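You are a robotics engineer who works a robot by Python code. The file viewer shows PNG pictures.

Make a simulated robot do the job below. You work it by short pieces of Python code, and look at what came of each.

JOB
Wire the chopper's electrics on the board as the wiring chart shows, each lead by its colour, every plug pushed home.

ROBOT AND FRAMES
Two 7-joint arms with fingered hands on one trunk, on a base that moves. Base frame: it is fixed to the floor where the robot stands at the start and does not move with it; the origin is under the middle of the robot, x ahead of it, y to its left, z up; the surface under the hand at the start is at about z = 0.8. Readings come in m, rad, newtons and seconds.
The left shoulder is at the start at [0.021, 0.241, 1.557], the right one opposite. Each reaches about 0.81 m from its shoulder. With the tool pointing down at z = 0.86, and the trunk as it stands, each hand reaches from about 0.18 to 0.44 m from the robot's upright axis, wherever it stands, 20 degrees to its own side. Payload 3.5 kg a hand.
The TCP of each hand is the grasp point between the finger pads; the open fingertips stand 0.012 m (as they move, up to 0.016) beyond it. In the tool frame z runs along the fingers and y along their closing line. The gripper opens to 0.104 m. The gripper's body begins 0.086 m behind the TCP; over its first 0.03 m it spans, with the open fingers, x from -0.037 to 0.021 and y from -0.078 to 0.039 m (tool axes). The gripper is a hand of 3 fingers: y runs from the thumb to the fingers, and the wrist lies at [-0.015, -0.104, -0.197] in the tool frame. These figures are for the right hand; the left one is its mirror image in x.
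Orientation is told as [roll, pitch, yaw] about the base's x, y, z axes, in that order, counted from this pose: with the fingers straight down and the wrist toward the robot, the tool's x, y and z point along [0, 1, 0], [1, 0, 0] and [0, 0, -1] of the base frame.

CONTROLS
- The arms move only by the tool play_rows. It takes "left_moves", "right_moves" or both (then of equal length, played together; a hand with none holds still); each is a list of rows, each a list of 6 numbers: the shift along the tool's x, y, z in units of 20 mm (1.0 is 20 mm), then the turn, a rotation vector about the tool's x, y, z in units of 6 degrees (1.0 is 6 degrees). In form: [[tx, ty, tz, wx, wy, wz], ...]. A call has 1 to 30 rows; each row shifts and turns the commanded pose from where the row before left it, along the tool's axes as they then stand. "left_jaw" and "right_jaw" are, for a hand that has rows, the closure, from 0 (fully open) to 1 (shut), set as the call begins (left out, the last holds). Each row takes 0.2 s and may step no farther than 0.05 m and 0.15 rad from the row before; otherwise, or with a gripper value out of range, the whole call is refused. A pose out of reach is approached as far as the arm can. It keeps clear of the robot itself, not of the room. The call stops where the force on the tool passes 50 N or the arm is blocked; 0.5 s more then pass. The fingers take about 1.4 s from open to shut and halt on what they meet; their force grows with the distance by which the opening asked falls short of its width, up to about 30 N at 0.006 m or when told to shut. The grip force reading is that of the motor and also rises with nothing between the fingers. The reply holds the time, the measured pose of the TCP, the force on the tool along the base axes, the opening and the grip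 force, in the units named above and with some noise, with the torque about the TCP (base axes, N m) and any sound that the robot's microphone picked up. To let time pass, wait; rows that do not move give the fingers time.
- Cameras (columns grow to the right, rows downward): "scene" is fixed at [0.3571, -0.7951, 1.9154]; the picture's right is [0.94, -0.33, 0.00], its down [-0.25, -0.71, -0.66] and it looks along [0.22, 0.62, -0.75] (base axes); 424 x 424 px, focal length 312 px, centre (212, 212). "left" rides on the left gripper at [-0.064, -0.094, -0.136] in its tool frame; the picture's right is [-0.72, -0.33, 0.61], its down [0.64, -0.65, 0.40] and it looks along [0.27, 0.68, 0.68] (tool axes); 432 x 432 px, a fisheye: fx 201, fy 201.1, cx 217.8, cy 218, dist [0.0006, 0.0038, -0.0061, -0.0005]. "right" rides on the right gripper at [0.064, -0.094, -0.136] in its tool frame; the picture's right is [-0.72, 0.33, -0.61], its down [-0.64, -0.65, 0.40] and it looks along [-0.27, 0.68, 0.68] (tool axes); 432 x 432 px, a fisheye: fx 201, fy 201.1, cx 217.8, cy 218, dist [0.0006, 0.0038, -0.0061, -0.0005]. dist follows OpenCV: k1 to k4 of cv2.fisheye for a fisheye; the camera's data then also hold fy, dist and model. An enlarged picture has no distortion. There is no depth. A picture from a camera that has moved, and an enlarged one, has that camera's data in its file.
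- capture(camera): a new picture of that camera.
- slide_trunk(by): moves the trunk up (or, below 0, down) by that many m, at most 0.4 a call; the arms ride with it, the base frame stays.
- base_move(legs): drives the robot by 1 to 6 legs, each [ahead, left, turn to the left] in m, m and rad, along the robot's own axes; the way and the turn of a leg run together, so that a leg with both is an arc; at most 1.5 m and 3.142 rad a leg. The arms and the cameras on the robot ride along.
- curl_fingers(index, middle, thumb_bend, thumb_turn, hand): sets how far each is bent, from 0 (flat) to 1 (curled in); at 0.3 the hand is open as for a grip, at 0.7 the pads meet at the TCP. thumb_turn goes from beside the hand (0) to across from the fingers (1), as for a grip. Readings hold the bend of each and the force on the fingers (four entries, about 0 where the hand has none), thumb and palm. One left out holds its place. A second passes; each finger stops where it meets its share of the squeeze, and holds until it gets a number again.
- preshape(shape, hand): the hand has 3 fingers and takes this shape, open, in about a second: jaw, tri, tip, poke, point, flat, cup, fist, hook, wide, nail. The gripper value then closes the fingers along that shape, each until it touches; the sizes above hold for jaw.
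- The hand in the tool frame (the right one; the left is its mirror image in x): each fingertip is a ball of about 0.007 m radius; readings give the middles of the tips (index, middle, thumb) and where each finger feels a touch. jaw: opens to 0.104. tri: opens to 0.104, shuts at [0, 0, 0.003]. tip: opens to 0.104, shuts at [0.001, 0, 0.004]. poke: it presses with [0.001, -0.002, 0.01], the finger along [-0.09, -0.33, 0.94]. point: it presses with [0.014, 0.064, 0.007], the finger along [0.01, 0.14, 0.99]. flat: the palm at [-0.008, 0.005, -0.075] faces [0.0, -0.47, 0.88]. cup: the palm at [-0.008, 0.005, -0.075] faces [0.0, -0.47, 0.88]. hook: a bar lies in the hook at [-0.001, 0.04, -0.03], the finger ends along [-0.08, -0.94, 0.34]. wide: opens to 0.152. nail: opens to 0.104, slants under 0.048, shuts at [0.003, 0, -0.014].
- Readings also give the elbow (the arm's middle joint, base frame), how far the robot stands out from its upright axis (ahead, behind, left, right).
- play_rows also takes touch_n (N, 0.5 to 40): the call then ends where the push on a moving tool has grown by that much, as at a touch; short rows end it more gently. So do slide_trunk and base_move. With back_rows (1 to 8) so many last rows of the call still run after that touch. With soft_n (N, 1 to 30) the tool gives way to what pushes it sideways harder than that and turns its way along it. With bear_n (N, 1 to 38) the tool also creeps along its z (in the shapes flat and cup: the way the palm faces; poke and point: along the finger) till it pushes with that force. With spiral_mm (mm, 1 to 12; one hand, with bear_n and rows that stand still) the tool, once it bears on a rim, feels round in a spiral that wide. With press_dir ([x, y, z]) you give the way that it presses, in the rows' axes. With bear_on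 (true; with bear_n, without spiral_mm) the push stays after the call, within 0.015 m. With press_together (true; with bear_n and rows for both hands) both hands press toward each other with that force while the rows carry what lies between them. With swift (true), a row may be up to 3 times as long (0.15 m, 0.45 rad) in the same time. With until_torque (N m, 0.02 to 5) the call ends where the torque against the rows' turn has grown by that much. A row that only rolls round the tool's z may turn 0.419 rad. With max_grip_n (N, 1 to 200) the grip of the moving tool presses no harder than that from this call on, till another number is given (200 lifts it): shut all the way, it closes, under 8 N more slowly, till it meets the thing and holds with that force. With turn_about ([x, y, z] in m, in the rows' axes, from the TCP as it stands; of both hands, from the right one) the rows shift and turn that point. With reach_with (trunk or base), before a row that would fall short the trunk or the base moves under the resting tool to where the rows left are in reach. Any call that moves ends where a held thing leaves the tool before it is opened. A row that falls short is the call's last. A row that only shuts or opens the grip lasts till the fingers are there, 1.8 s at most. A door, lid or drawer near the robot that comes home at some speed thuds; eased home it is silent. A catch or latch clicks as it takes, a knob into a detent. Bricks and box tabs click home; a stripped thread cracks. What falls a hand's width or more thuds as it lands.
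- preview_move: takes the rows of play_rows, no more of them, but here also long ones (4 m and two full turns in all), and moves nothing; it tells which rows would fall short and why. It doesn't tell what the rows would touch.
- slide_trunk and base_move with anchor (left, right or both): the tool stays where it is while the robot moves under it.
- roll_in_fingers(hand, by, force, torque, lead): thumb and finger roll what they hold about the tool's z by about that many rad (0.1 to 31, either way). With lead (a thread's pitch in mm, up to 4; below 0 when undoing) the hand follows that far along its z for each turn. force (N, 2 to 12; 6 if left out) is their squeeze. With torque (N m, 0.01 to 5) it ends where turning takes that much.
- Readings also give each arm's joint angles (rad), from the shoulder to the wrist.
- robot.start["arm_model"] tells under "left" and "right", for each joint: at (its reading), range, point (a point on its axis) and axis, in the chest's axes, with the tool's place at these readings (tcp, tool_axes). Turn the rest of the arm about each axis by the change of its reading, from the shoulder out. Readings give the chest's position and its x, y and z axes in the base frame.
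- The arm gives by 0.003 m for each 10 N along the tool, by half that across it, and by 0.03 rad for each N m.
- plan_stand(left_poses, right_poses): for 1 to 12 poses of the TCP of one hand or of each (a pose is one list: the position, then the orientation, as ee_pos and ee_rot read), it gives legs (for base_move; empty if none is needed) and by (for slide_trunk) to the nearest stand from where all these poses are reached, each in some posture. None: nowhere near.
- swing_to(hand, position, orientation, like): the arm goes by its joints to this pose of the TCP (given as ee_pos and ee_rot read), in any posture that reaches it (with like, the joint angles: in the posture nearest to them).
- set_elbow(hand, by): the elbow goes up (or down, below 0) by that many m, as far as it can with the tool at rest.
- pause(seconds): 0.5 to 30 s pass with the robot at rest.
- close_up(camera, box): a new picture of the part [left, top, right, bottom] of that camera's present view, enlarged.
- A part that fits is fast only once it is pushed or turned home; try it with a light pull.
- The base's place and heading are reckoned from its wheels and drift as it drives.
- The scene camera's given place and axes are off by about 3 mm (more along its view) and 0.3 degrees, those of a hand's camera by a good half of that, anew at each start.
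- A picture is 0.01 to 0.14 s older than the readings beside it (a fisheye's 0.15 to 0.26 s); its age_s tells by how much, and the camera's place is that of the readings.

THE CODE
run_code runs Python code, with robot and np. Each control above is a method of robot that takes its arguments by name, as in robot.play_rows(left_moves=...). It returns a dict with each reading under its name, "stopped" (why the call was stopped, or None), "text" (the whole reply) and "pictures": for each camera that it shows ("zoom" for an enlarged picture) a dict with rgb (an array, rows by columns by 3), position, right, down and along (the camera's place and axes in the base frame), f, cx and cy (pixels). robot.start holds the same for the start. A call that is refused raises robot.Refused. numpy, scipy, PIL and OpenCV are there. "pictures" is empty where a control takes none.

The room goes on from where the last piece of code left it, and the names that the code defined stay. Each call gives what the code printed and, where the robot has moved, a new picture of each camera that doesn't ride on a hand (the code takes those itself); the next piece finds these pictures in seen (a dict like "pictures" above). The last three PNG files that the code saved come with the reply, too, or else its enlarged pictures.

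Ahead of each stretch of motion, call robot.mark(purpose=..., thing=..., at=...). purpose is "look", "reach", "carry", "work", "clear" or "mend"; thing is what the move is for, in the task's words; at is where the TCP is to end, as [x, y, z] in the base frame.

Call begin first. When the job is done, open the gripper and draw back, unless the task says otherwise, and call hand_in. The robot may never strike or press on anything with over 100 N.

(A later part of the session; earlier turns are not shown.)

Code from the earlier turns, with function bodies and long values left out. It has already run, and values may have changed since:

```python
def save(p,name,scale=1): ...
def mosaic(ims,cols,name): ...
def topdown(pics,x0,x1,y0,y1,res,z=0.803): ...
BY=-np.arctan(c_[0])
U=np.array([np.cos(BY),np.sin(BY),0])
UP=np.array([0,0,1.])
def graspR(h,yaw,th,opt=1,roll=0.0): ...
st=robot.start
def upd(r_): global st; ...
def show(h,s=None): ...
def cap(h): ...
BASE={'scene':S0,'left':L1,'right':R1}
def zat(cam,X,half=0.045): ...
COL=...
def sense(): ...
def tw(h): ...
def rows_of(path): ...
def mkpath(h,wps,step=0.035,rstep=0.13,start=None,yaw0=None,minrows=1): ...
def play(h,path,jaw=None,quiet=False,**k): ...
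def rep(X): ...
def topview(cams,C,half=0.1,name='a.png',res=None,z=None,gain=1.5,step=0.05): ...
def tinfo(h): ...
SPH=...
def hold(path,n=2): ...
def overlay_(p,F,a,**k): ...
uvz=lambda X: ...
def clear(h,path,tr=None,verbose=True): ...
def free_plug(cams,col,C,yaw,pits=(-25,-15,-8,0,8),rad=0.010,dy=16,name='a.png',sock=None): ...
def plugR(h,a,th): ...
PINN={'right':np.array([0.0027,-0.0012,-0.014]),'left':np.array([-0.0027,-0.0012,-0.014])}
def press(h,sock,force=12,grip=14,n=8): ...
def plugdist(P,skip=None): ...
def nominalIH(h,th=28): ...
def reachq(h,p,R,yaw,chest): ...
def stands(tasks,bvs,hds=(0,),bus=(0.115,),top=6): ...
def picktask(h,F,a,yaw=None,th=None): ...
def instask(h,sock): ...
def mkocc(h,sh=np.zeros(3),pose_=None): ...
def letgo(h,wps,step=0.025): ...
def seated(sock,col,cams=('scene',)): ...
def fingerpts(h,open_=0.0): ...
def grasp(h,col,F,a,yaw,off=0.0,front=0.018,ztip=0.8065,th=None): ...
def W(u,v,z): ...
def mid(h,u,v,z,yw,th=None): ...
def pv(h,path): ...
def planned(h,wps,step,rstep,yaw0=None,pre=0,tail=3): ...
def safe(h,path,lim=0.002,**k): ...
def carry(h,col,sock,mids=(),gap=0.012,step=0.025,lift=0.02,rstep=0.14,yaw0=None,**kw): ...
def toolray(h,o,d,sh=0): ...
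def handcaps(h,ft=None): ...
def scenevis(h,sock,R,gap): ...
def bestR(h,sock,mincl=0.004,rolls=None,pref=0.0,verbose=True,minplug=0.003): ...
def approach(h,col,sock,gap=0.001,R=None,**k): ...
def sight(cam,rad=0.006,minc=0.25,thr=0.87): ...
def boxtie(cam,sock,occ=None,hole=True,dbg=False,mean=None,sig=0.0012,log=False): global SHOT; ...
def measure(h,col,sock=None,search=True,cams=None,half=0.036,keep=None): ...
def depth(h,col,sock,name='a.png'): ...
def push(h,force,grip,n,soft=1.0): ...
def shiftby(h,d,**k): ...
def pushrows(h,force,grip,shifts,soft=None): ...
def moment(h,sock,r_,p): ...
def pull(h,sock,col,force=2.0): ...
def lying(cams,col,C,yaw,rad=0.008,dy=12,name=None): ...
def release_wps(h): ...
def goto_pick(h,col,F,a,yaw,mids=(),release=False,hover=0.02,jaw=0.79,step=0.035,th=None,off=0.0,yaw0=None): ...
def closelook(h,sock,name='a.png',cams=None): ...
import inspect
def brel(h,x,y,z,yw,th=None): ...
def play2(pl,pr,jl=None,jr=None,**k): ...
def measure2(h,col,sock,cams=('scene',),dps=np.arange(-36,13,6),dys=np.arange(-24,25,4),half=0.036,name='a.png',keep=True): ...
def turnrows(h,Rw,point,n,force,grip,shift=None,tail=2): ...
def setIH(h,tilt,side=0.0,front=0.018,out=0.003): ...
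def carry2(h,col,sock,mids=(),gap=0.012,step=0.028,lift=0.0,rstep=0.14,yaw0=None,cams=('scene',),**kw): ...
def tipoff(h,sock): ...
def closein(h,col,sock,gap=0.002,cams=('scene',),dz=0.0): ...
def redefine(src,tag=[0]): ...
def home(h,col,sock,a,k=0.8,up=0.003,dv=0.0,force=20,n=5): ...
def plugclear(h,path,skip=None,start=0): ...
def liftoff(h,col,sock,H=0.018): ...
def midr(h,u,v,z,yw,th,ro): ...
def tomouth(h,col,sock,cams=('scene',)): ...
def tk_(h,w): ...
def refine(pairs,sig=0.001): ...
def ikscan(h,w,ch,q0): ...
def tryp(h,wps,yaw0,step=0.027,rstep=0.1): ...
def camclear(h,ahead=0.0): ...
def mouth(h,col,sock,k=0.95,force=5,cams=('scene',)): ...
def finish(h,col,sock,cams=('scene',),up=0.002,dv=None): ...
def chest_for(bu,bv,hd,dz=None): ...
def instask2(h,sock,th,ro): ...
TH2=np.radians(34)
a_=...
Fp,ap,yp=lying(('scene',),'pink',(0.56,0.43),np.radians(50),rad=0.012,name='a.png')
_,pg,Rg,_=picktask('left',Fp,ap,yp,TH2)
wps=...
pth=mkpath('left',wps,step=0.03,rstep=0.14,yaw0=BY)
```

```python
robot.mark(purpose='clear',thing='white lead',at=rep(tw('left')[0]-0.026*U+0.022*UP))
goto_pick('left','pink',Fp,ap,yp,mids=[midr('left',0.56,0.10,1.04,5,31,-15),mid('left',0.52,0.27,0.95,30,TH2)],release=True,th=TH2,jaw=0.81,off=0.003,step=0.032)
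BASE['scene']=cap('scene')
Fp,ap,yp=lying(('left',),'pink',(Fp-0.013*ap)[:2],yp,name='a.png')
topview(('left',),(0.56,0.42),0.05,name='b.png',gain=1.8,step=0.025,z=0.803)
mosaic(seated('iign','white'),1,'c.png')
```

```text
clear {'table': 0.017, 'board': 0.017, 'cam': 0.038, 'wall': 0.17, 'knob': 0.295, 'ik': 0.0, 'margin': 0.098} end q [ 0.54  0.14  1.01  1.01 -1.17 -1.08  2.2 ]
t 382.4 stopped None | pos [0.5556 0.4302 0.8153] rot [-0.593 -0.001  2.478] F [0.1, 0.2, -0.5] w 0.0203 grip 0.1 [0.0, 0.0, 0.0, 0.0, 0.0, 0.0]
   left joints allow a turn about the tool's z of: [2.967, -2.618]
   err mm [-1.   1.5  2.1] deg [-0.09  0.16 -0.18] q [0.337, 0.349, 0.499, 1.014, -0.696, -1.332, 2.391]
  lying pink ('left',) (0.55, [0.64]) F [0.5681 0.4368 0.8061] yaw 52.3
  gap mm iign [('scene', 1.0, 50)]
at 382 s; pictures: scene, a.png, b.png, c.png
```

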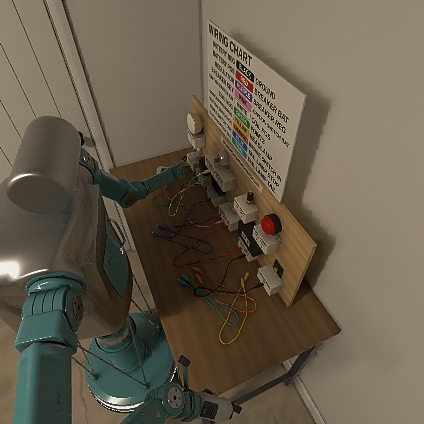

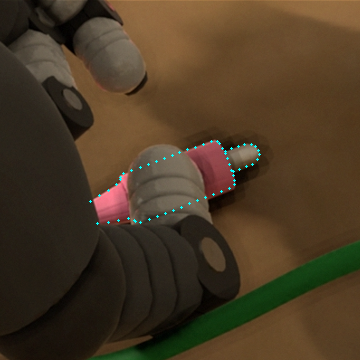

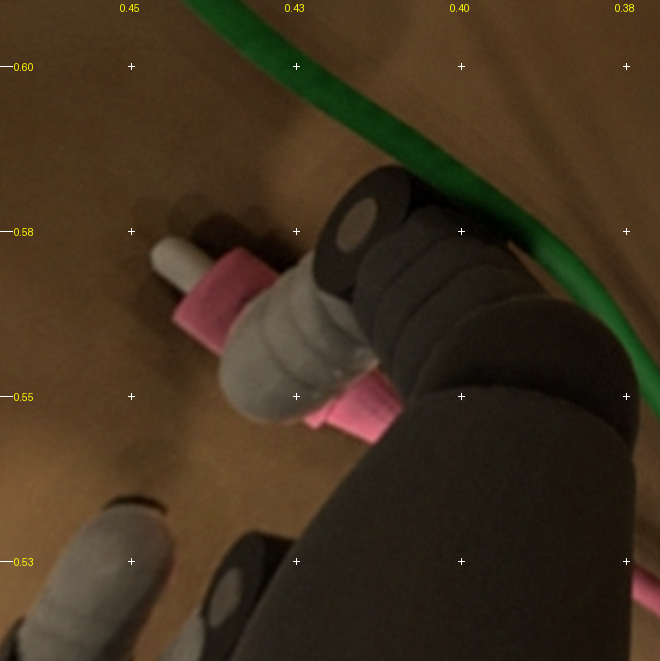

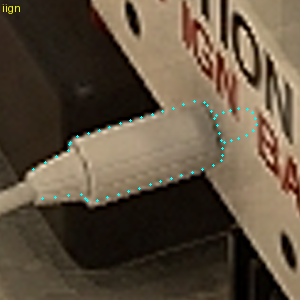

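```python
grasp('left','pink',Fp,ap,yp,off=0.002,front=0.021,ztip=0.807,th=TH2)
if st['left_gripper_width']>0.005 and min(st['left_finger forces'][0],st['left_finger forces'][4])>1.5:
    setIH('left',29,-1,0.019,0.003)
    carry2('left','pink','ibat',lift=0.024,mids=[mid('left',0.53,0.30,0.885,35,TH2),midr('left',0.52,0.14,0.965,10,32,-15),midr('left',0.585,0.068,1.03,3,30,-30)],rolls=np.arange(-44,-20,2),yaw0=yp,step=0.032);
    topview(('scene',),(0.55,0.15),0.2,name='b.png',gain=2.0)
```

```text
down: err [ 0.5 -1.7  1.7] F [0.2, -1.2, 4.0] [1.9, 0.1, 0.0, 0.0, 2.2, 0.0] tips z [0.8077, 0.8098]
   tips [-0.0046, 0.0099, -0.0143] [-0.0029, -0.0132, -0.0149] touch [[-0.0036, 0.0061, -0.0128], None, [-0.0005, -0.009, -0.0131]] forces [4.7, 0.0, 0.1, 0.0, 5.7, 0.0] mean [-0.41, 0.1, 3.12]
  closed: w 0.0094 tips z [0.8091, 0.8087]
  plug ['left'] [80] shift [0. 0. 0.] 0 tip(tool) [-26.3  -2.3   1.7] own-only [-26.3  -2.3   1.7] tilt 34.9 side 2.0 front 17.2 off y -0.8 out 1.1 F z 0.8081
  ibat: hand tilt 29 roll -32 clearance 0.0149 to plugs 0.0040 plug pitch -0.5 scene sees 1.00
clear {'table': -0.001, 'board': 0.038, 'cam': 0.041, 'wall': 0.175, 'knob': 0.307, 'ik': 0.0, 'margin': 0.236} end q [ 0.31 -0.09 -0.07  1.76 -1.34 -1.59  1.55]
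t 389.5 stopped None | pos [0.65   0.1304 1.0234] rot [-0.506 -0.564  1.659] F [0.0, 0.4, -0.3] w 0.0059 grip 5.2 [5.5, 0.0, 0.0, 0.0, 5.0, 0.0]
   left joints allow a turn about the tool's z of: [6.283, -2.094]
   err mm [-1.4  0.9 -1.5] deg [ 0.17 -0.04 -0.28] q [0.342, 0.143, -0.288, 1.775, -1.148, -1.82, 1.63]
   tips [-0.0033, 0.0094, -0.0133] [-0.003, -0.0124, -0.015] touch [[-0.0035, 0.0051, -0.0125], None, [-0.0026, -0.0075, -0.0133]] forces [5.5, 0.0, 0.0, 0.0, 5.0, 0.0] mean [0.22, 0.45, -0.39]
   cand 124 [76. 48.] tip-hole uvz [-16.7   4.5  -3.8] axis yaw,pitch [ 1.3 -1.7]
   cand 124 [76. 48.] tip-hole uvz [-16.7   4.6  -3.8] axis yaw,pitch [ 1.2 -1.7]
   cand 124 [76. 48.] tip-hole uvz [-16.7   4.5  -3.8] axis yaw,pitch [ 1.1 -1.7]
  plug ['left', 'scene'] shift [-2.4  0.5  0.1] 2 tilt 30.9 side -0.3 front 19.0 off y 0.6 out 4.6
at 390 s; pictures: scene, a.png, b.png
```

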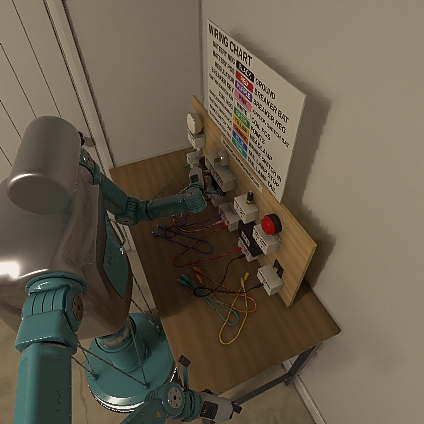

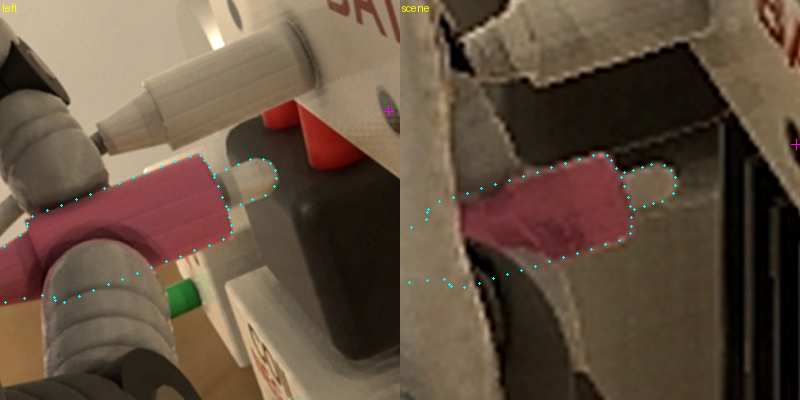

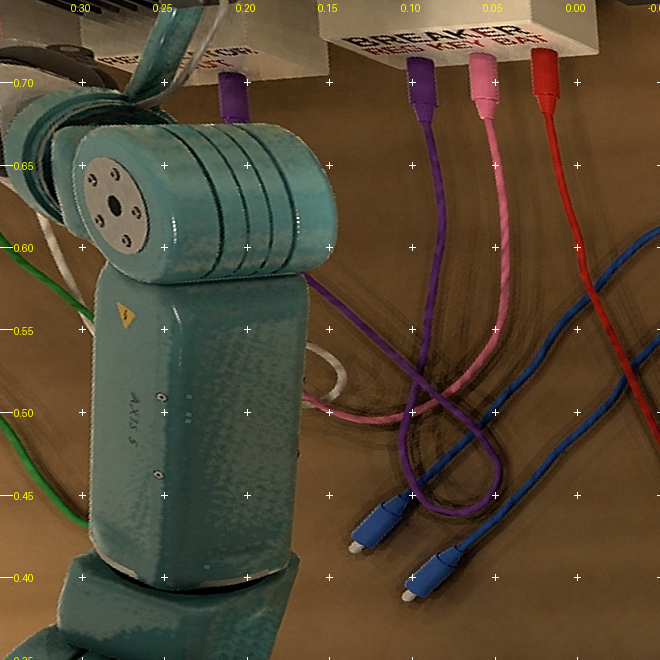

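```python
F_,a_=closein('left','pink','ibat',gap=0.0025); closelook('left','ibat',name='b.png')
if np.linalg.norm(uvz(tipoff('left','ibat'))[1:])<0.003: F_,a_=mouth('left','pink','ibat'); closelook('left','ibat',name='c.png')
```

```text
cand 124 [79. 46.] tip-hole uvz [-1.8 -1.3  0.5] axis yaw,pitch [ 1.8 -0.4]
   cand 124 [79. 46.] tip-hole uvz [-1.9 -1.4  0.6] axis yaw,pitch [ 1.9 -0.4]
   cand 124 [79. 45.] tip-hole uvz [-1.8 -1.3  0.5] axis yaw,pitch [ 1.9 -0.4]
  plug ['left', 'scene'] shift [-1.3  0.6  0.8] 2 tilt 29.9 side 0.8 front 19.2 off y 0.2 out 4.1
  centred by [ 0.8  1.6 -0.5]
  push 5 N: moved uvz [ 3.6 -0.3  1.1] F [-2.8 -0.1  0.9] mean [-0.4 -0.1 -0.2] grip 4.0 touch [[-0.0022, 0.0046, -0.0122], None, [-0.0024, -0.0084, -0.0131]] [] None
   cand 118 [76. 42.] tip-hole uvz [ 1.1 -0.9  0.8] axis yaw,pitch [ 0.9 -0.6]
   cand 118 [76. 42.] tip-hole uvz [ 1.1 -0.9  0.8] axis yaw,pitch [ 1.  -0.7]
   cand 118 [76. 42.] tip-hole uvz [ 1.1 -0.9  0.8] axis yaw,pitch [ 1.  -0.6]
  plug ['left', 'scene'] shift [-2.   0.4  0.5] 1 tilt 29.8 side -0.1 front 18.4 off y 0.3 out 3.9
   touch uvz [[-27.7, 3.5, 6.3], [-27.9, -8.0, 0.1]] F uvz [-0.4 -0.1 -0.2] torque [-0.01, -0.02, 0.03]
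at 393 s; pictures: scene, b.png, a.png, c.png
```

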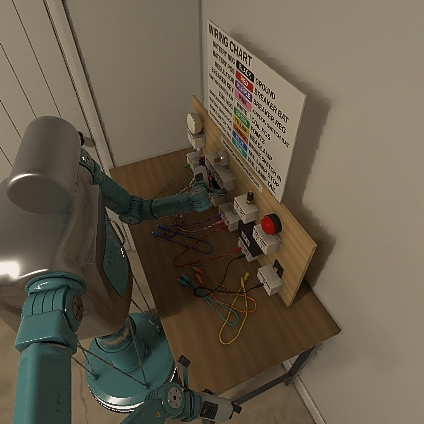

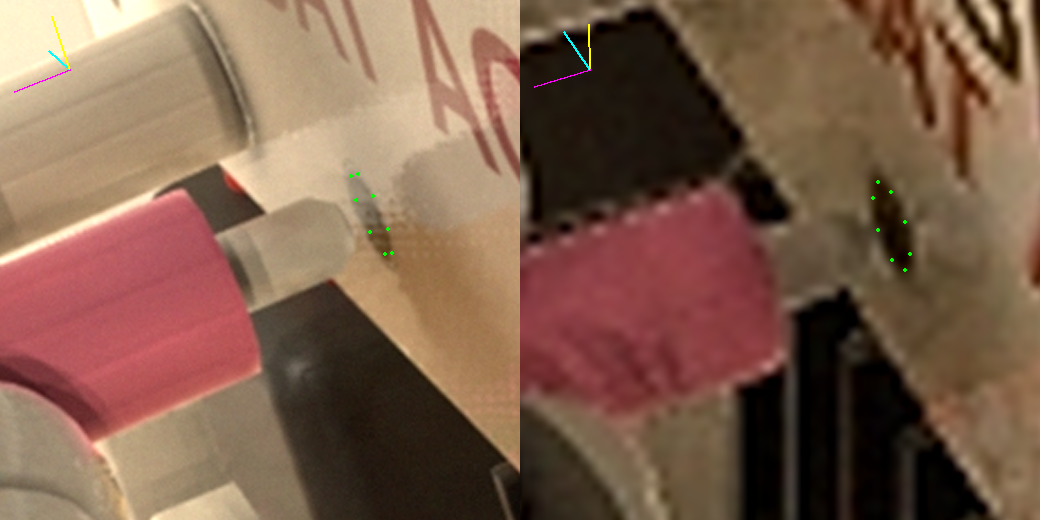

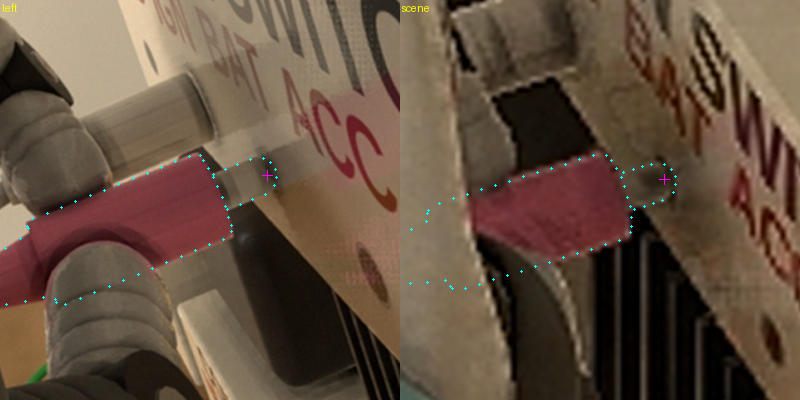

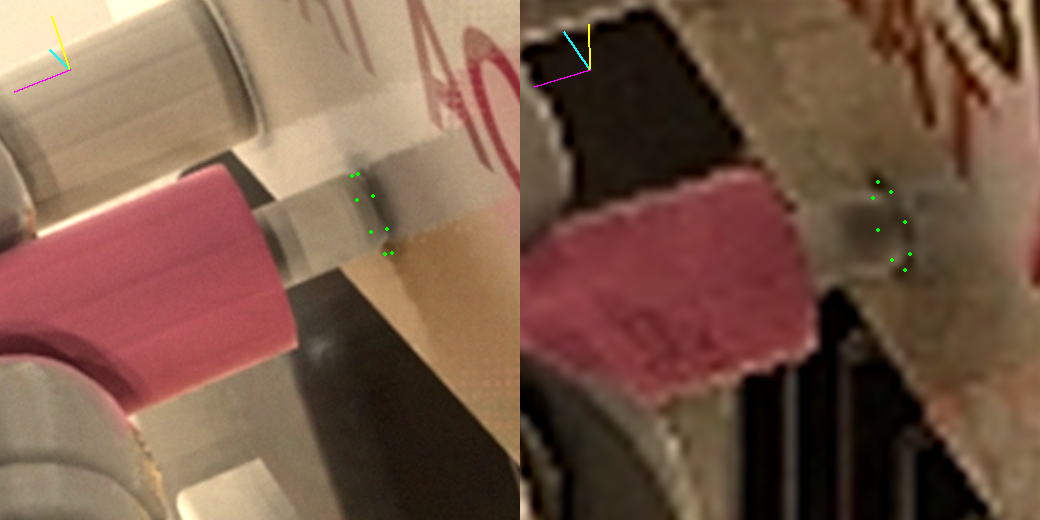

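```python
ok=home('left','pink','ibat',a_,up=-0.0005,dv=0.0005)
BASE['scene']=cap('scene'); topview(('scene',),(0.56,-0.3),0.22,name='b.png',gain=1.8)
```

```text
turned [ 0.1  0.1 -0.2] F [-12.6  -1.   -1.4] grip 26.0 ['heard: snap'] None
  gap 0.0 mm, aside 1.0, angle 3, score 55 | pinch uvz [-18.2  -2.5   3.8]
   touch uvz [[-16.2, 5.3, 4.1], [-16.1, -5.5, -1.5]] F uvz [-9.9 -0.9 -1.4] torque [0.03, -0.12, -0.08]
  pull: F 2.3 moved mm -2.9 [] None
at 396 s; pictures: scene, a.png, b.png
```

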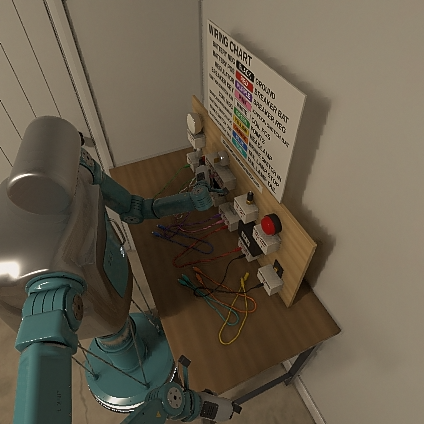

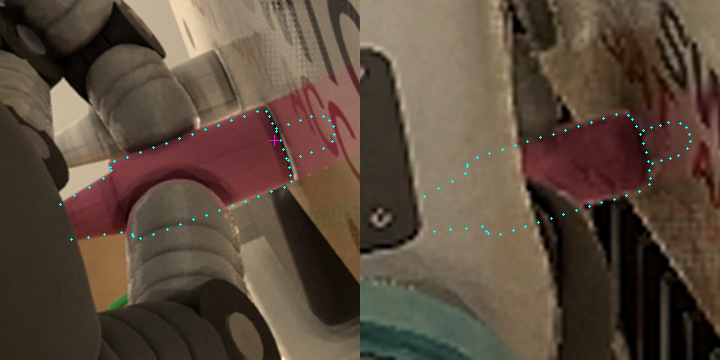

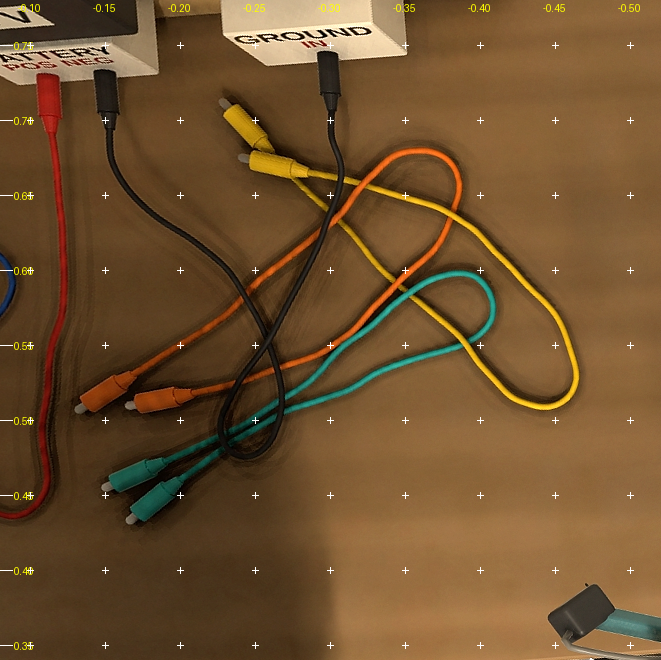

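```python
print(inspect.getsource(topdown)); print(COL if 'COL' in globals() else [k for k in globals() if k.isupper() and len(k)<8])
Cc=np.array([0.540,-0.4015,0.8055]); yc=np.radians(-143); thc=np.radians(10); Rc1=graspR('left',yc,thc); pc1=Cc+0.002*UP-Rc1@PINN['left']
wps=release_wps('left')+[midr('left',0.56,0.02,1.03,-15,30,-15),mid('left',0.50,-0.22,0.95,-85,np.radians(22)),(pc1+0.06*UP,Rc1,yc),(pc1,Rc1,yc)]
print(tryp('left',wps,BY,0.035,0.145)); pth=mkpath('left',wps,step=0.035,rstep=0.145,yaw0=BY); clear('left',pth)
for top_ in ((0.45,-0.49,1.21,-135,60),(0.45,-0.49,1.21,-125,50),(0.47,-0.48,1.21,-135,45)):
    w2=wps+[mid('left',0.485,-0.465,0.90,-143,np.radians(15)),mid('left',*top_[:4],np.radians(top_[4]))]
    pth=mkpath('left',w2,step=0.05,rstep=0.2,yaw0=BY); print(top_,len(pth),pv('left',pth)); clear('left',pth)
    w3=w2+[mid('left',0.40,-0.38,1.08,-125,np.radians(40)),mid('left',0.375,-0.15,0.90,-115,np.radians(20)),mid('left',0.385,0.17,0.815,-105,np.radians(10))]
    pth=mkpath('left',w3,step=0.07,rstep=0.25,yaw0=BY); print('   ',len(pth),pv('left',pth)); clear('left',pth)
print(uvz(tw('right')[0]+tw('right')[1]@SPH[-1,:3]),uvz(tw('right')[0]+tw('right')[1]@SPH[-2,:3]))
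```

```text
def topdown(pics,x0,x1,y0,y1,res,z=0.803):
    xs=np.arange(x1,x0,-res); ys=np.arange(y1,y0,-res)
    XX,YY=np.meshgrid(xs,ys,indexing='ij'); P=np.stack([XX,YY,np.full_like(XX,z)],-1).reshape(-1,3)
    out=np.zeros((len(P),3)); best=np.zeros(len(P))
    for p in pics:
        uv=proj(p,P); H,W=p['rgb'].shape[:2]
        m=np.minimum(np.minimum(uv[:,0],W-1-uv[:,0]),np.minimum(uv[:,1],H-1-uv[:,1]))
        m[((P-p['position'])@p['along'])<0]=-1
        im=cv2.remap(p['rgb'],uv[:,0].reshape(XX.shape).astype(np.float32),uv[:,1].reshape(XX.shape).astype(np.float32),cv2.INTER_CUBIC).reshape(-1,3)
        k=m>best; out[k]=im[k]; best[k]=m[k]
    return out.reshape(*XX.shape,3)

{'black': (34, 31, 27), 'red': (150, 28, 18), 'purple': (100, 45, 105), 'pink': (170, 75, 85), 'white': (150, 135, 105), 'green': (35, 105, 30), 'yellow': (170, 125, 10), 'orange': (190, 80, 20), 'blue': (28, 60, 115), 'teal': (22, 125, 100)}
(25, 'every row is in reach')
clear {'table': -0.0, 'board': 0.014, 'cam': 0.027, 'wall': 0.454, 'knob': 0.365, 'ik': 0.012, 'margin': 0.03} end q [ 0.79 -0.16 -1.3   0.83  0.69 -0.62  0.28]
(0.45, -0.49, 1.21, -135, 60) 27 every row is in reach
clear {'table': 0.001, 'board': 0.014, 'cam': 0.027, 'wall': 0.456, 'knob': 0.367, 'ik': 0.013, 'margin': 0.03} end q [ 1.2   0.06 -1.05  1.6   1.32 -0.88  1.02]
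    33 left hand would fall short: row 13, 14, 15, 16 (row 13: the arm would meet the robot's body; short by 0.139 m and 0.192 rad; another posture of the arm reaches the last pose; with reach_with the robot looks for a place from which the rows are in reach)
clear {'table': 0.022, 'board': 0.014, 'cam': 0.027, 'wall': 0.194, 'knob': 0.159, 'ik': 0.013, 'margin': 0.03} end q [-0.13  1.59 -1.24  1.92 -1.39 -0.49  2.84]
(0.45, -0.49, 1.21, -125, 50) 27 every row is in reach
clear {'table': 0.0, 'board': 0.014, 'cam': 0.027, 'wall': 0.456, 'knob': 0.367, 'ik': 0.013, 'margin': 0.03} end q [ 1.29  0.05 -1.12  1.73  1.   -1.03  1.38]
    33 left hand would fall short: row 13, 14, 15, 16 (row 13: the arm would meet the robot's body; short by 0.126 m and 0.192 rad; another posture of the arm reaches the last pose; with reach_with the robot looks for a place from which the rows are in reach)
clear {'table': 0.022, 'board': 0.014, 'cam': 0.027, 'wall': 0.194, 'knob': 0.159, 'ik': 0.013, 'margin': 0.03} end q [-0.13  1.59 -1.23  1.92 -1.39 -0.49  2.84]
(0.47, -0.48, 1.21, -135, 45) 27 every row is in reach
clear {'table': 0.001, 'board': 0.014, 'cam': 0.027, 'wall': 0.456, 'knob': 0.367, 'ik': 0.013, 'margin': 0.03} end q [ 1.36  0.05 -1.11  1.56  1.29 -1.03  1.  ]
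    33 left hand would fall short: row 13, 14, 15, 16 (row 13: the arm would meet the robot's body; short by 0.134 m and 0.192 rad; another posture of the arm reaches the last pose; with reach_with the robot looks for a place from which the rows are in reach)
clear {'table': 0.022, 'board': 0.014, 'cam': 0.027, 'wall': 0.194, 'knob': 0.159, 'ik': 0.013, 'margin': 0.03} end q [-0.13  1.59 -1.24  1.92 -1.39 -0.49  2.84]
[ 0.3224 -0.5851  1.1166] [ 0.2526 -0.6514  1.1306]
at 396 s; pictures: scene
```

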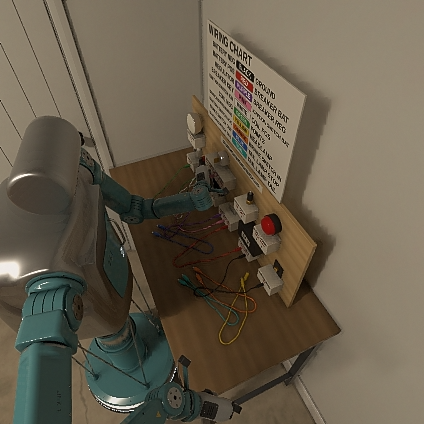

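```python
def pvw(h,wps):
    pth=[tw(h)]+[(w[0],w[1]) for w in wps]; return robot.preview_move(**{h+'_moves':rows_of(pth)})['text'].split('\n')[0][:170]
w2=wps[1:]+[mid('left',0.485,-0.465,0.90,-143,np.radians(15)),mid('left',0.47,-0.48,1.05,-138,np.radians(30)),mid('left',0.45,-0.49,1.21,-130,np.radians(50))]
print(len(w2),pvw('left',w2))
for nm,w in dict(
 a=[(0.42,-0.47,1.10,-125,35),(0.40,-0.40,0.98,-120,20),(0.385,-0.28,0.88,-115,12),(0.38,-0.1,0.84,-110,10),(0.385,0.17,0.815,-105,10)],
 b=[(0.43,-0.45,1.10,-140,35),(0.41,-0.36,0.98,-140,20),(0.39,-0.24,0.88,-135,12),(0.385,-0.08,0.84,-125,10),(0.385,0.17,0.815,-110,10)],
 c=[(0.42,-0.44,1.10,-150,45),(0.39,-0.33,0.98,-155,35),(0.375,-0.2,0.88,-150,25),(0.375,-0.05,0.84,-135,20),(0.385,0.17,0.815,-115,10)],
 d=[(0.42,-0.47,1.10,-110,25),(0.40,-0.40,0.98,-95,10),(0.385,-0.28,0.88,-90,5),(0.38,-0.1,0.84,-90,5),(0.385,0.17,0.815,-90,10)]).items():
    print(nm,pvw('left',w2+[mid('left',*x[:4],np.radians(x[4])) for x in w]))
```

```text
8 every row is in reach
a every row is in reach
b every row is in reach
c every row is in reach
d left hand would fall short: row 11, 12, 13 (row 11: the arm would meet the robot's body; short by 0.132 m and 0.105 rad; another posture of the arm reaches the last pose;
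at 396 s; pictures: scene
```

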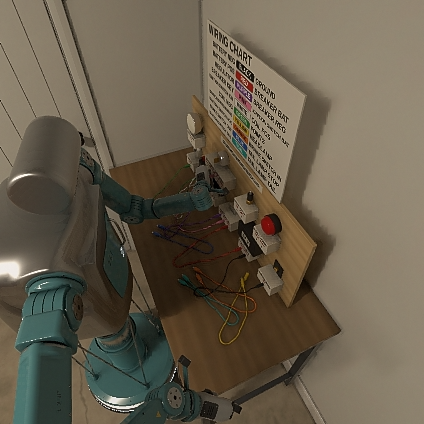

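```python
wps=release_wps('left')+[midr('left',0.56,0.02,1.03,-15,30,-15),mid('left',0.50,-0.22,0.95,-85,np.radians(22)),(pc1+0.06*UP,Rc1,yc),(pc1+0.025*UP,Rc1,yc)]
path=planned('left',wps,0.036,0.145,BY,pre=1)
robot.mark(purpose='clear',thing='pink lead',at=rep(tw('left')[0]-0.026*U+0.022*UP))
robot.mark(purpose='reach',thing='yellow lead',at=rep(pc1)); safe('left',path,jaw=0.79)
BASE['scene']=cap('scene'); mosaic(seated('ibat','pink')+seated('iign','white'),2,'c.png')
topview(('left','scene'),(0.545,-0.40),0.05,name='b.png',gain=1.6,step=0.025,z=0.805)
p_,R_=tw('left'); print([ (p_+R_@np.array(t)).round(4) for t in st['left_fingertips']][::2])
```

```text
clear {'table': 0.025, 'board': 0.014, 'cam': 0.027, 'wall': 0.454, 'knob': 0.364, 'ik': 0.013, 'margin': 0.03} end q [ 0.82 -0.11 -1.32  0.97  0.67 -0.7   0.37]
t 402.2 stopped None | pos [ 0.5382 -0.4024  0.8202] rot [-0.176  0.    -0.928] F [0.6, -0.3, -0.2] w 0.0215 grip 0.0 [0.0, 0.0, 0.0, 0.1, 0.0, 0.1]
   left joints allow a turn about the tool's z of: [0.349, -0.524]
   err mm [-4.8  1.2  1.1] deg [ 0.01  0.04 -0.07] q [0.815, -0.096, -1.323, 1.002, 0.654, -0.712, 0.386]
  gap mm ibat [('scene', 1.5, 58)]
  gap mm iign [('scene', 1.0, 47)]
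[array([ 0.5472, -0.415 ,  0.8323]), array([ 0.5254, -0.3856,  0.8349])]
at 402 s; pictures: scene, c.png, b.png
```

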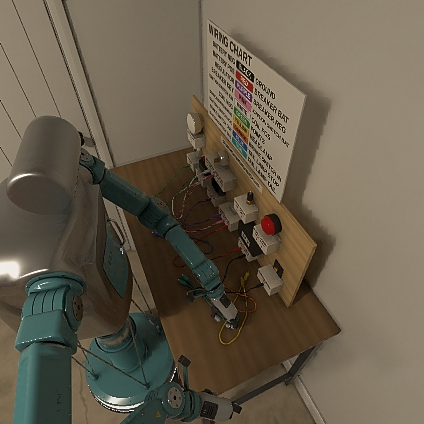

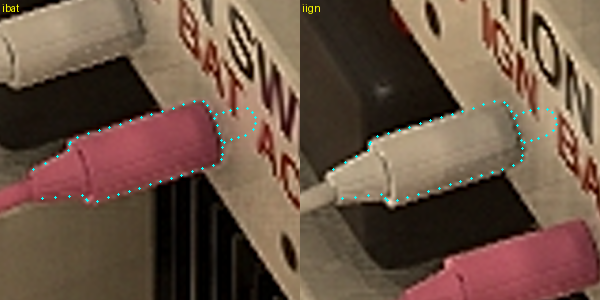

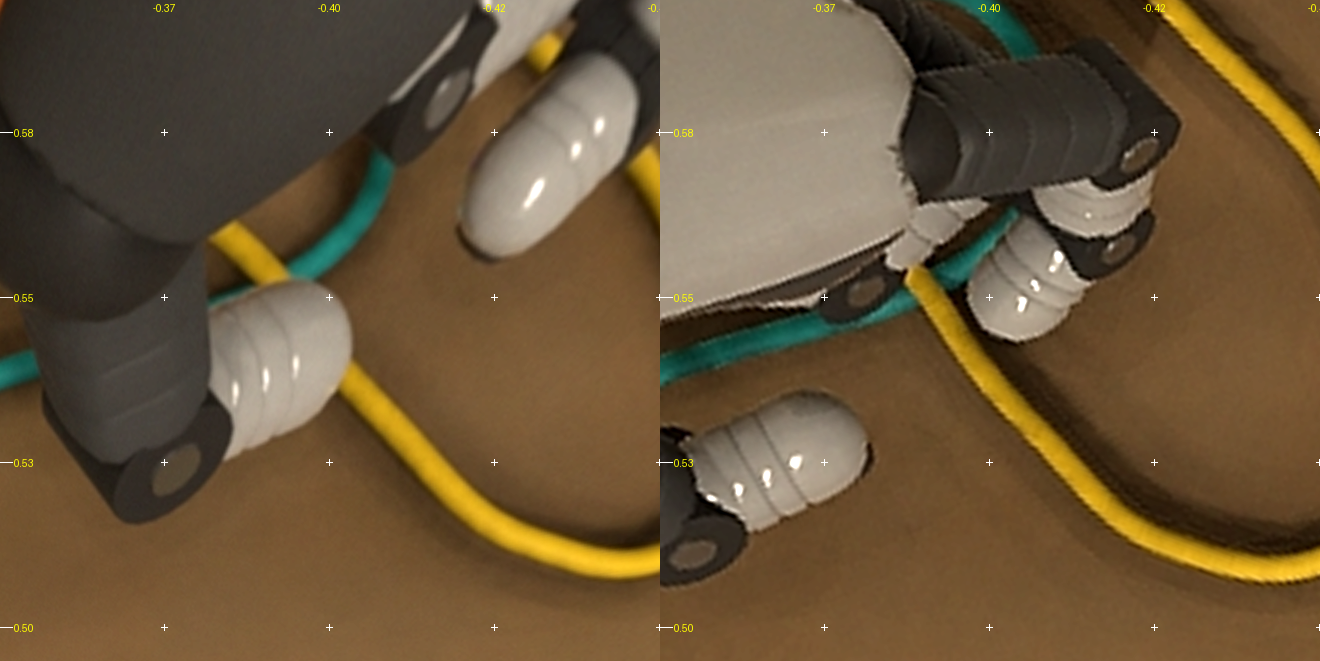

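```python
yc=np.radians(-141); Rc1=graspR('left',yc,thc); ft_=np.array(st['left_fingertips']); pin_=(ft_[0]+ft_[2])/2; pin_[1]=-0.002
pg=np.array([0.5375,-0.4015,0.8078])-Rc1@pin_
play('left',hold(mkpath('left',[(pg+0.013*UP,Rc1,yc),(pg,Rc1,yc)],step=0.007,yaw0=yc),1),jaw=0.84); tinfo('left')
p_,R_=tw('left'); print([ (p_+R_@np.array(t)).round(4) for t in st['left_fingertips']][::2])
upd(robot.play_rows(left_moves=[[0]*6]*3,left_jaw=1.0,max_grip_n=6,bear_n=2,press_dir=[float(x) for x in R_.T@(-UP)])); sense(); tinfo('left'); show('left')
p_,R_=tw('left'); X_=p_+R_@PINN['left']; BASE['scene']=cap('scene')
mosaic([overlay_(zat(c,X_,0.04),None,None,c=X_,h=0.03,size=450,gain=1.6) for c in ('left','scene')],2,'a.png')
```

```text
t 403.6 stopped None | pos [ 0.5406 -0.4065  0.7938] rot [-0.174 -0.005 -0.893] F [1.3, 0.1, 0.9] w 0.0161 grip 0.1 [0.1, 0.0, 0.0, 0.0, 1.0, 0.0]
   left joints allow a turn about the tool's z of: [0.175, -0.524]
   err mm [ 2.2 -0.4  0.1] deg [-0.14 -0.27 -0.  ] q [0.848, -0.15, -1.45, 0.843, 0.698, -0.578, 0.459]
   tips [-0.0038, 0.0156, -0.0128] [-0.0024, -0.0159, -0.0156] touch [None, None, [0.0022, -0.0125, -0.0071]] forces [0.1, 0.0, 0.0, 0.0, 1.0, 0.0] mean None
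[array([ 0.5491, -0.4169,  0.807 ]), array([ 0.5307, -0.3912,  0.8094])]
   tips [-0.0041, 0.0037, -0.0138] [-0.0031, -0.0087, -0.0151] touch [[-0.0024, 0.0038, -0.0075], None, [0.0004, -0.0043, -0.0084]] forces [0.6, 0.1, 0.0, 0.0, 1.4, 0.0] mean [-0.42, 0.73, 2.74]
t 405.3 stopped None | pos [ 0.5409 -0.4064  0.7933] rot [-0.174 -0.005 -0.893] F [-0.1, -0.2, 1.8] w 0.0 grip 6.3 [0.6, 0.1, 0.0, 0.0, 1.4, 0.0]
   left joints allow a turn about the tool's z of: [0.175, -0.524]
at 405 s; pictures: scene, a.png
```

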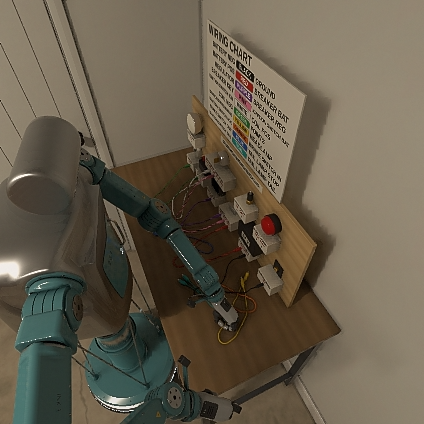

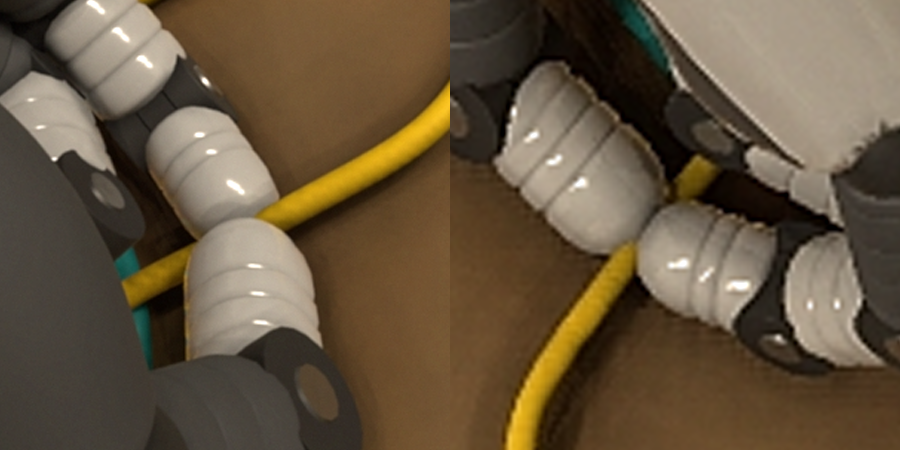

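```python
robot.mark(purpose='carry',thing='yellow lead, drawn out of the heap',at=rep(W(0.45,-0.49,1.21)))
p_,R_=tw('left'); play('left',[(p_+dz*UP,R_) for dz in (0,0.004,0.011,0.019,0.027)],quiet=True); tinfo('left')
p_,R_=tw('left'); X_=p_+R_@PINN['left']; BASE['scene']=cap('scene')
mosaic([overlay_(zat(c,X_,0.06),None,None,c=X_,h=0.045,size=450,gain=1.6) for c in ('left','scene')],2,'a.png')
```

```text
tips [-0.0044, 0.0041, -0.0129] [-0.0033, -0.0098, -0.0153] touch None forces [0.1, 0.0, 0.0, 0.1, 0.0, 0.0] mean None
at 407 s; pictures: scene, a.png
```

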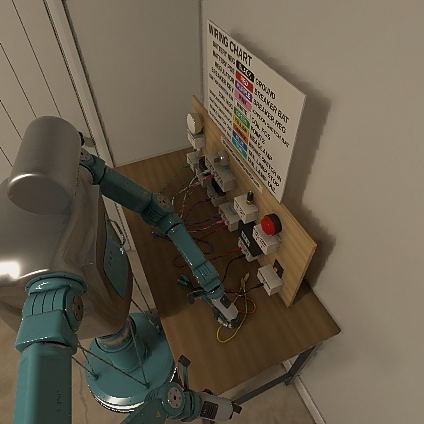

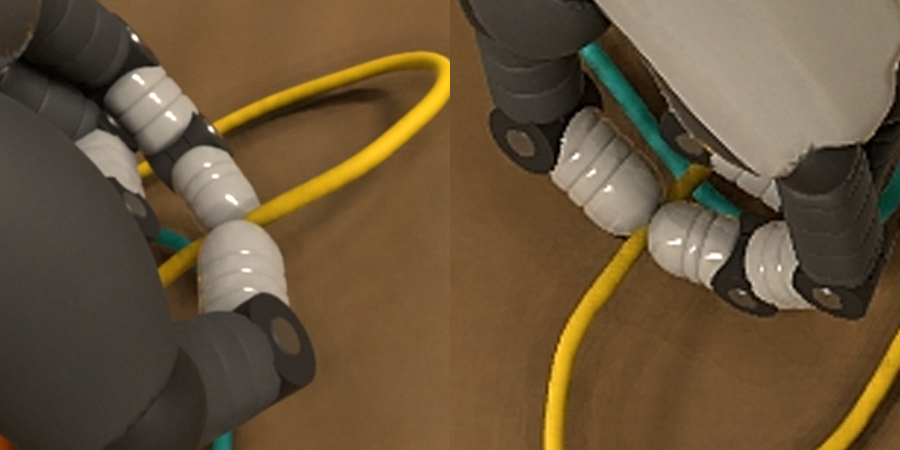

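```python
path=planned('left',[mid('left',0.49,-0.462,0.90,-141,np.radians(15))],0.018,0.1,yc,tail=1)
safe('left',path,jaw=1.0,max_grip_n=20); tinfo('left')
p_,R_=tw('left'); X_=p_+R_@PINN['left']; BASE['scene']=cap('scene')
mosaic([overlay_(zat(c,X_,0.06),None,None,c=X_,h=0.045,size=450,gain=1.6) for c in ('left','scene')],2,'a.png')
save(zat('scene',np.array([0.58,-0.35,0.85]),0.22),'b.png',2)
```

```text
clear {'table': 0.026, 'board': 0.135, 'cam': 0.276, 'wall': 0.539, 'knob': 0.467, 'ik': 0.0, 'margin': 0.315} end q [ 0.94 -0.05 -1.36  1.24  0.72 -0.87  0.61]
t 409.5 stopped None | pos [ 0.5253 -0.4252  0.9011] rot [-0.259  0.005 -0.89 ] F [0.0, 1.1, -1.2] w 0.0 grip 9.1 [0.0, 0.0, 0.0, 0.0, 0.0, 0.0]
   left joints allow a turn about the tool's z of: [0.349, -1.047]
   err mm [0.9 0.2 1.1] deg [ 0.38 -0.1   0.19] q [1.033, -0.042, -1.484, 1.239, 0.785, -0.81, 0.702]
   tips [-0.0096, 0.0011, -0.0134] [-0.0045, -0.0091, -0.015] touch None forces [0.0, 0.0, 0.0, 0.0, 0.0, 0.0] mean None
at 410 s; pictures: scene, a.png, b.png
```

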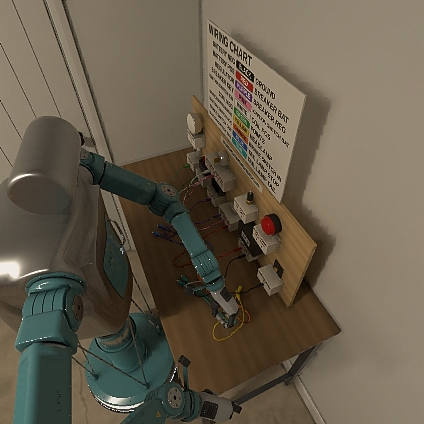

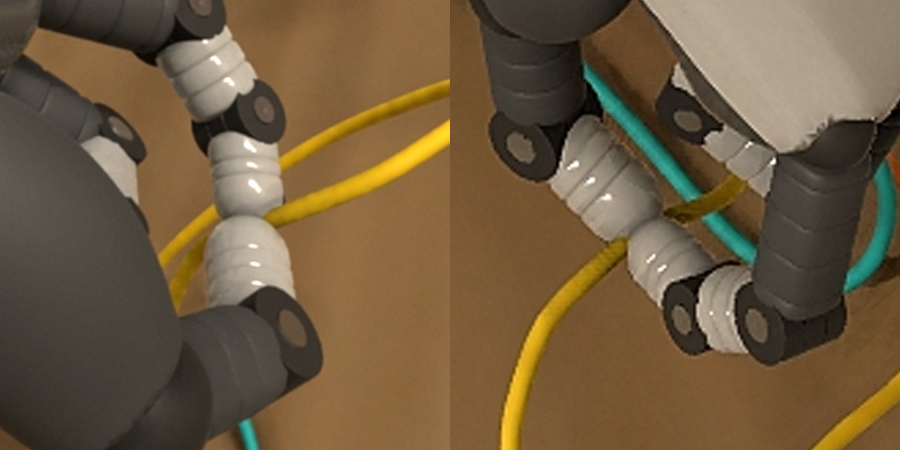

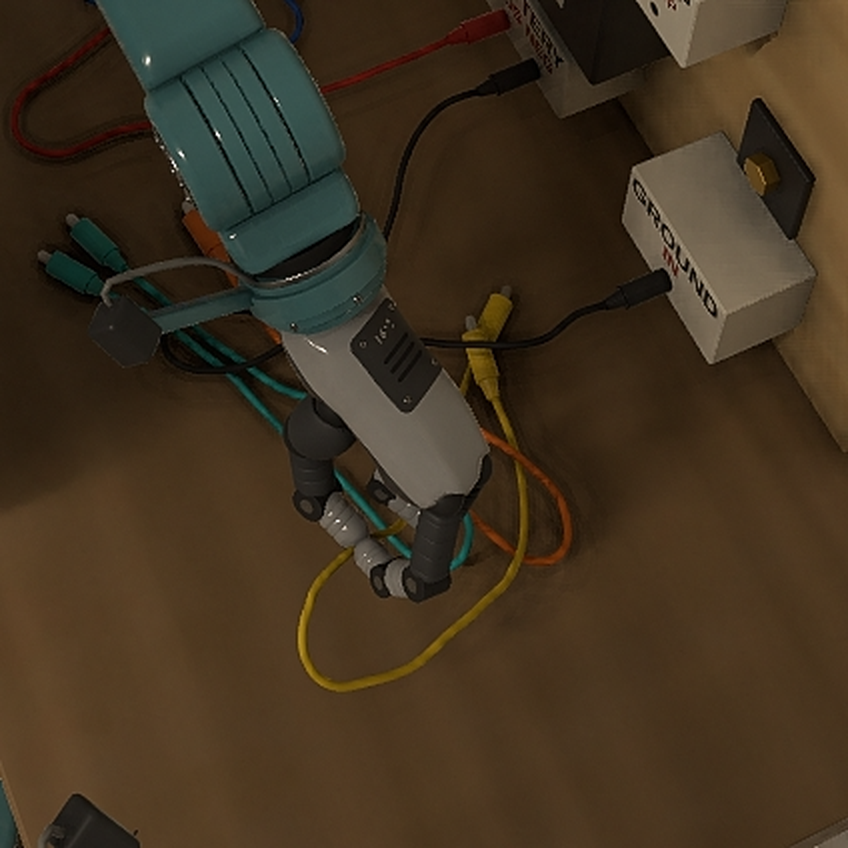

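```python
path=planned('left',[mid('left',0.47,-0.48,1.05,-138,np.radians(30)),mid('left',0.455,-0.485,1.14,-134,np.radians(42))],0.025,0.1,yc,tail=0)
safe('left',path,jaw=1.0,max_grip_n=8); tinfo('left')
p_,R_=tw('left'); X_=p_+R_@PINN['left']; BASE['scene']=cap('scene')
mosaic([overlay_(zat(c,X_,0.06),None,None,c=X_,h=0.045,size=450,gain=1.6) for c in ('left','scene')],2,'a.png')
save(zat('scene',np.array([0.55,-0.36,0.88]),0.24),'b.png',2); save(BASE['right'],'c.png',2)
```

```text
clear {'table': 0.107, 'board': 0.151, 'cam': 0.277, 'wall': 0.528, 'knob': 0.471, 'ik': 0.0, 'margin': 0.365} end q [ 1.28  0.07 -1.23  1.61  1.13 -0.95  1.07]
t 412.1 stopped None | pos [ 0.4931 -0.4477  1.1366] rot [-0.739 -0.001 -0.775] F [-0.5, -0.8, -0.5] w 0.0 grip 2.9 [0.0, 0.1, 0.0, 0.0, 0.0, 0.0]
   left joints allow a turn about the tool's z of: [1.571, -1.571]
   err mm [ 1.   2.8 -2.6] deg [-0.15  0.27 -0.23] q [1.194, 0.042, -1.143, 1.611, 1.093, -1.016, 1.007]
   tips [-0.0035, 0.0047, -0.0136] [-0.0027, -0.0094, -0.0153] touch None forces [0.0, 0.1, 0.0, 0.0, 0.0, 0.0] mean None
at 412 s; pictures: scene, a.png, b.png, c.png
```

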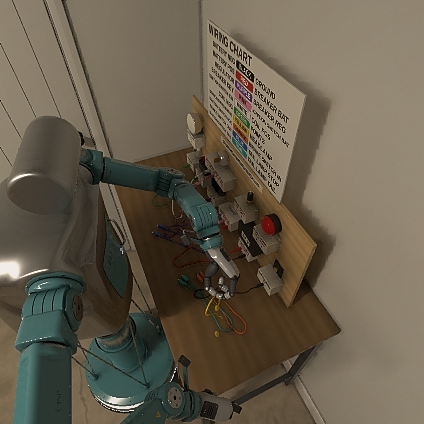

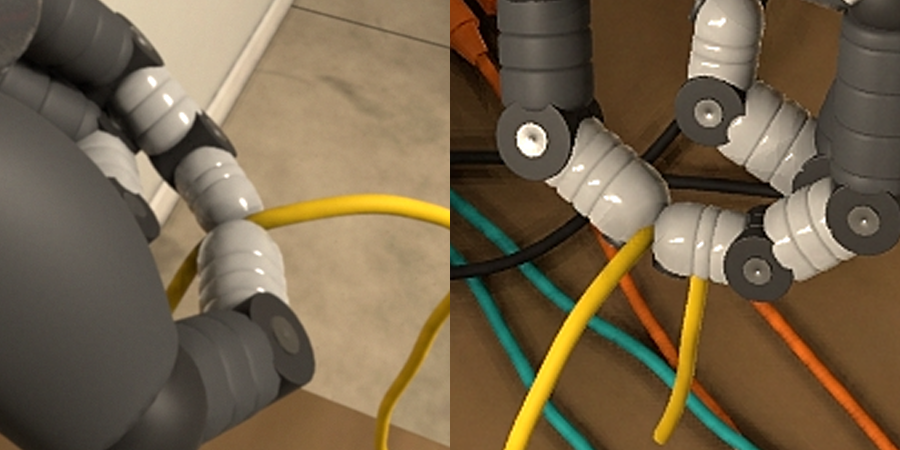

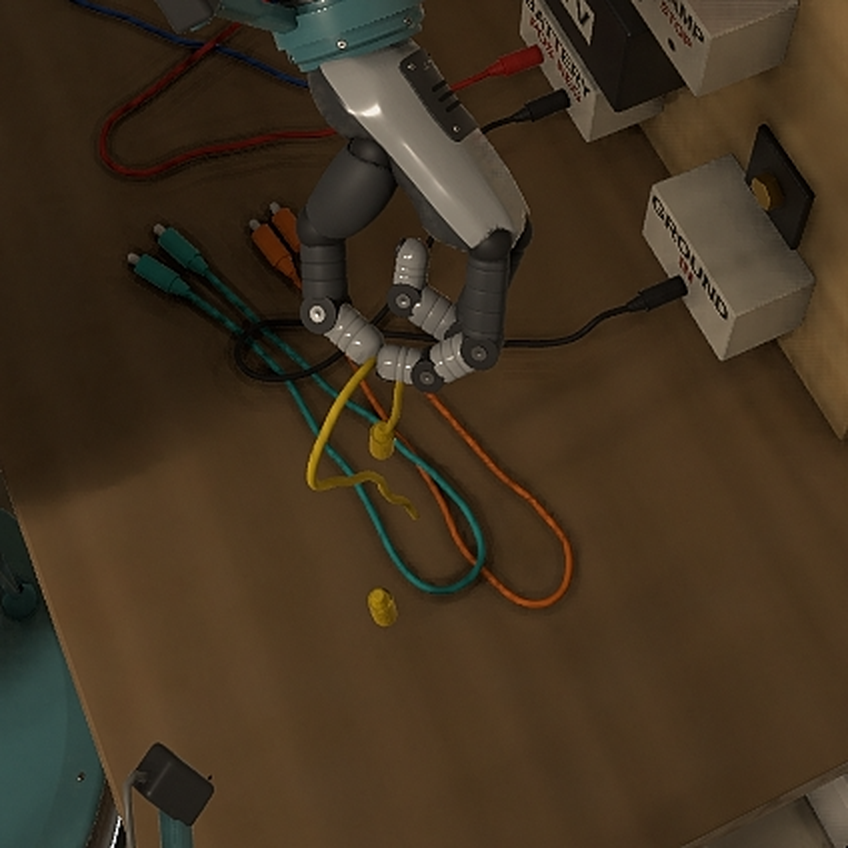

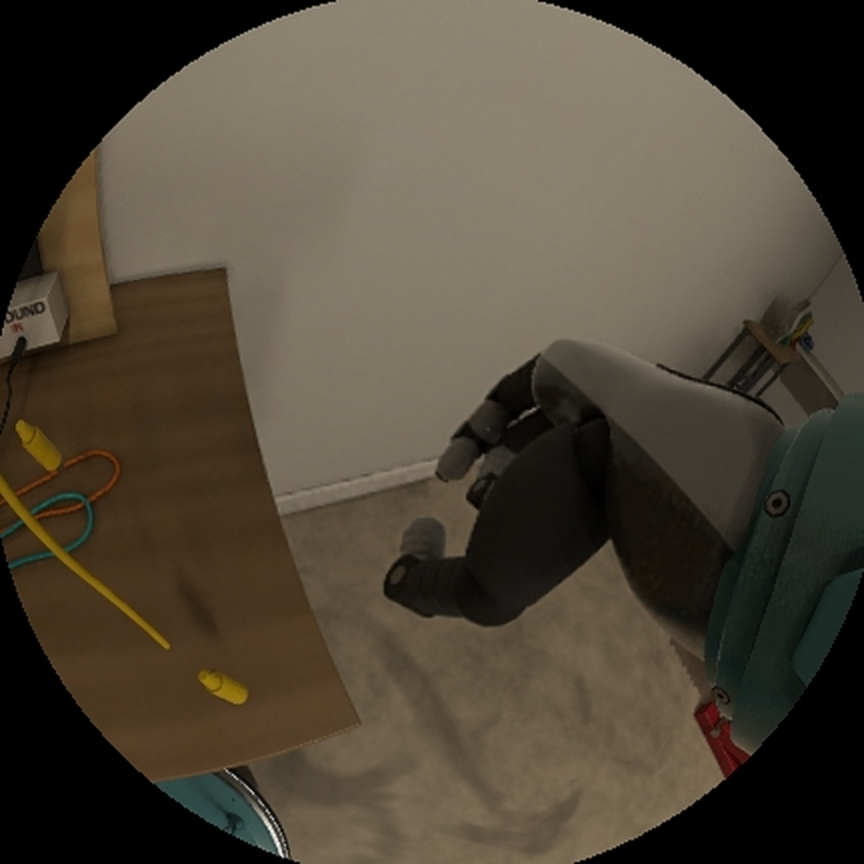

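```python
sense(); BASE['scene']=cap('scene'); tinfo('left')
save(zat('scene',np.array([0.5,-0.4,0.9]),0.24),'b.png',2); save(BASE['right'],'c.png',2)
topview(('scene',),(0.45,0.0),0.22,name='a.png',gain=2.0)
```

```text
tips [-0.0035, 0.0047, -0.0136] [-0.0027, -0.0094, -0.0153] touch None forces [0.0, 0.1, 0.0, 0.0, 0.0, 0.0] mean None
at 416 s; pictures: b.png, c.png, a.png
```

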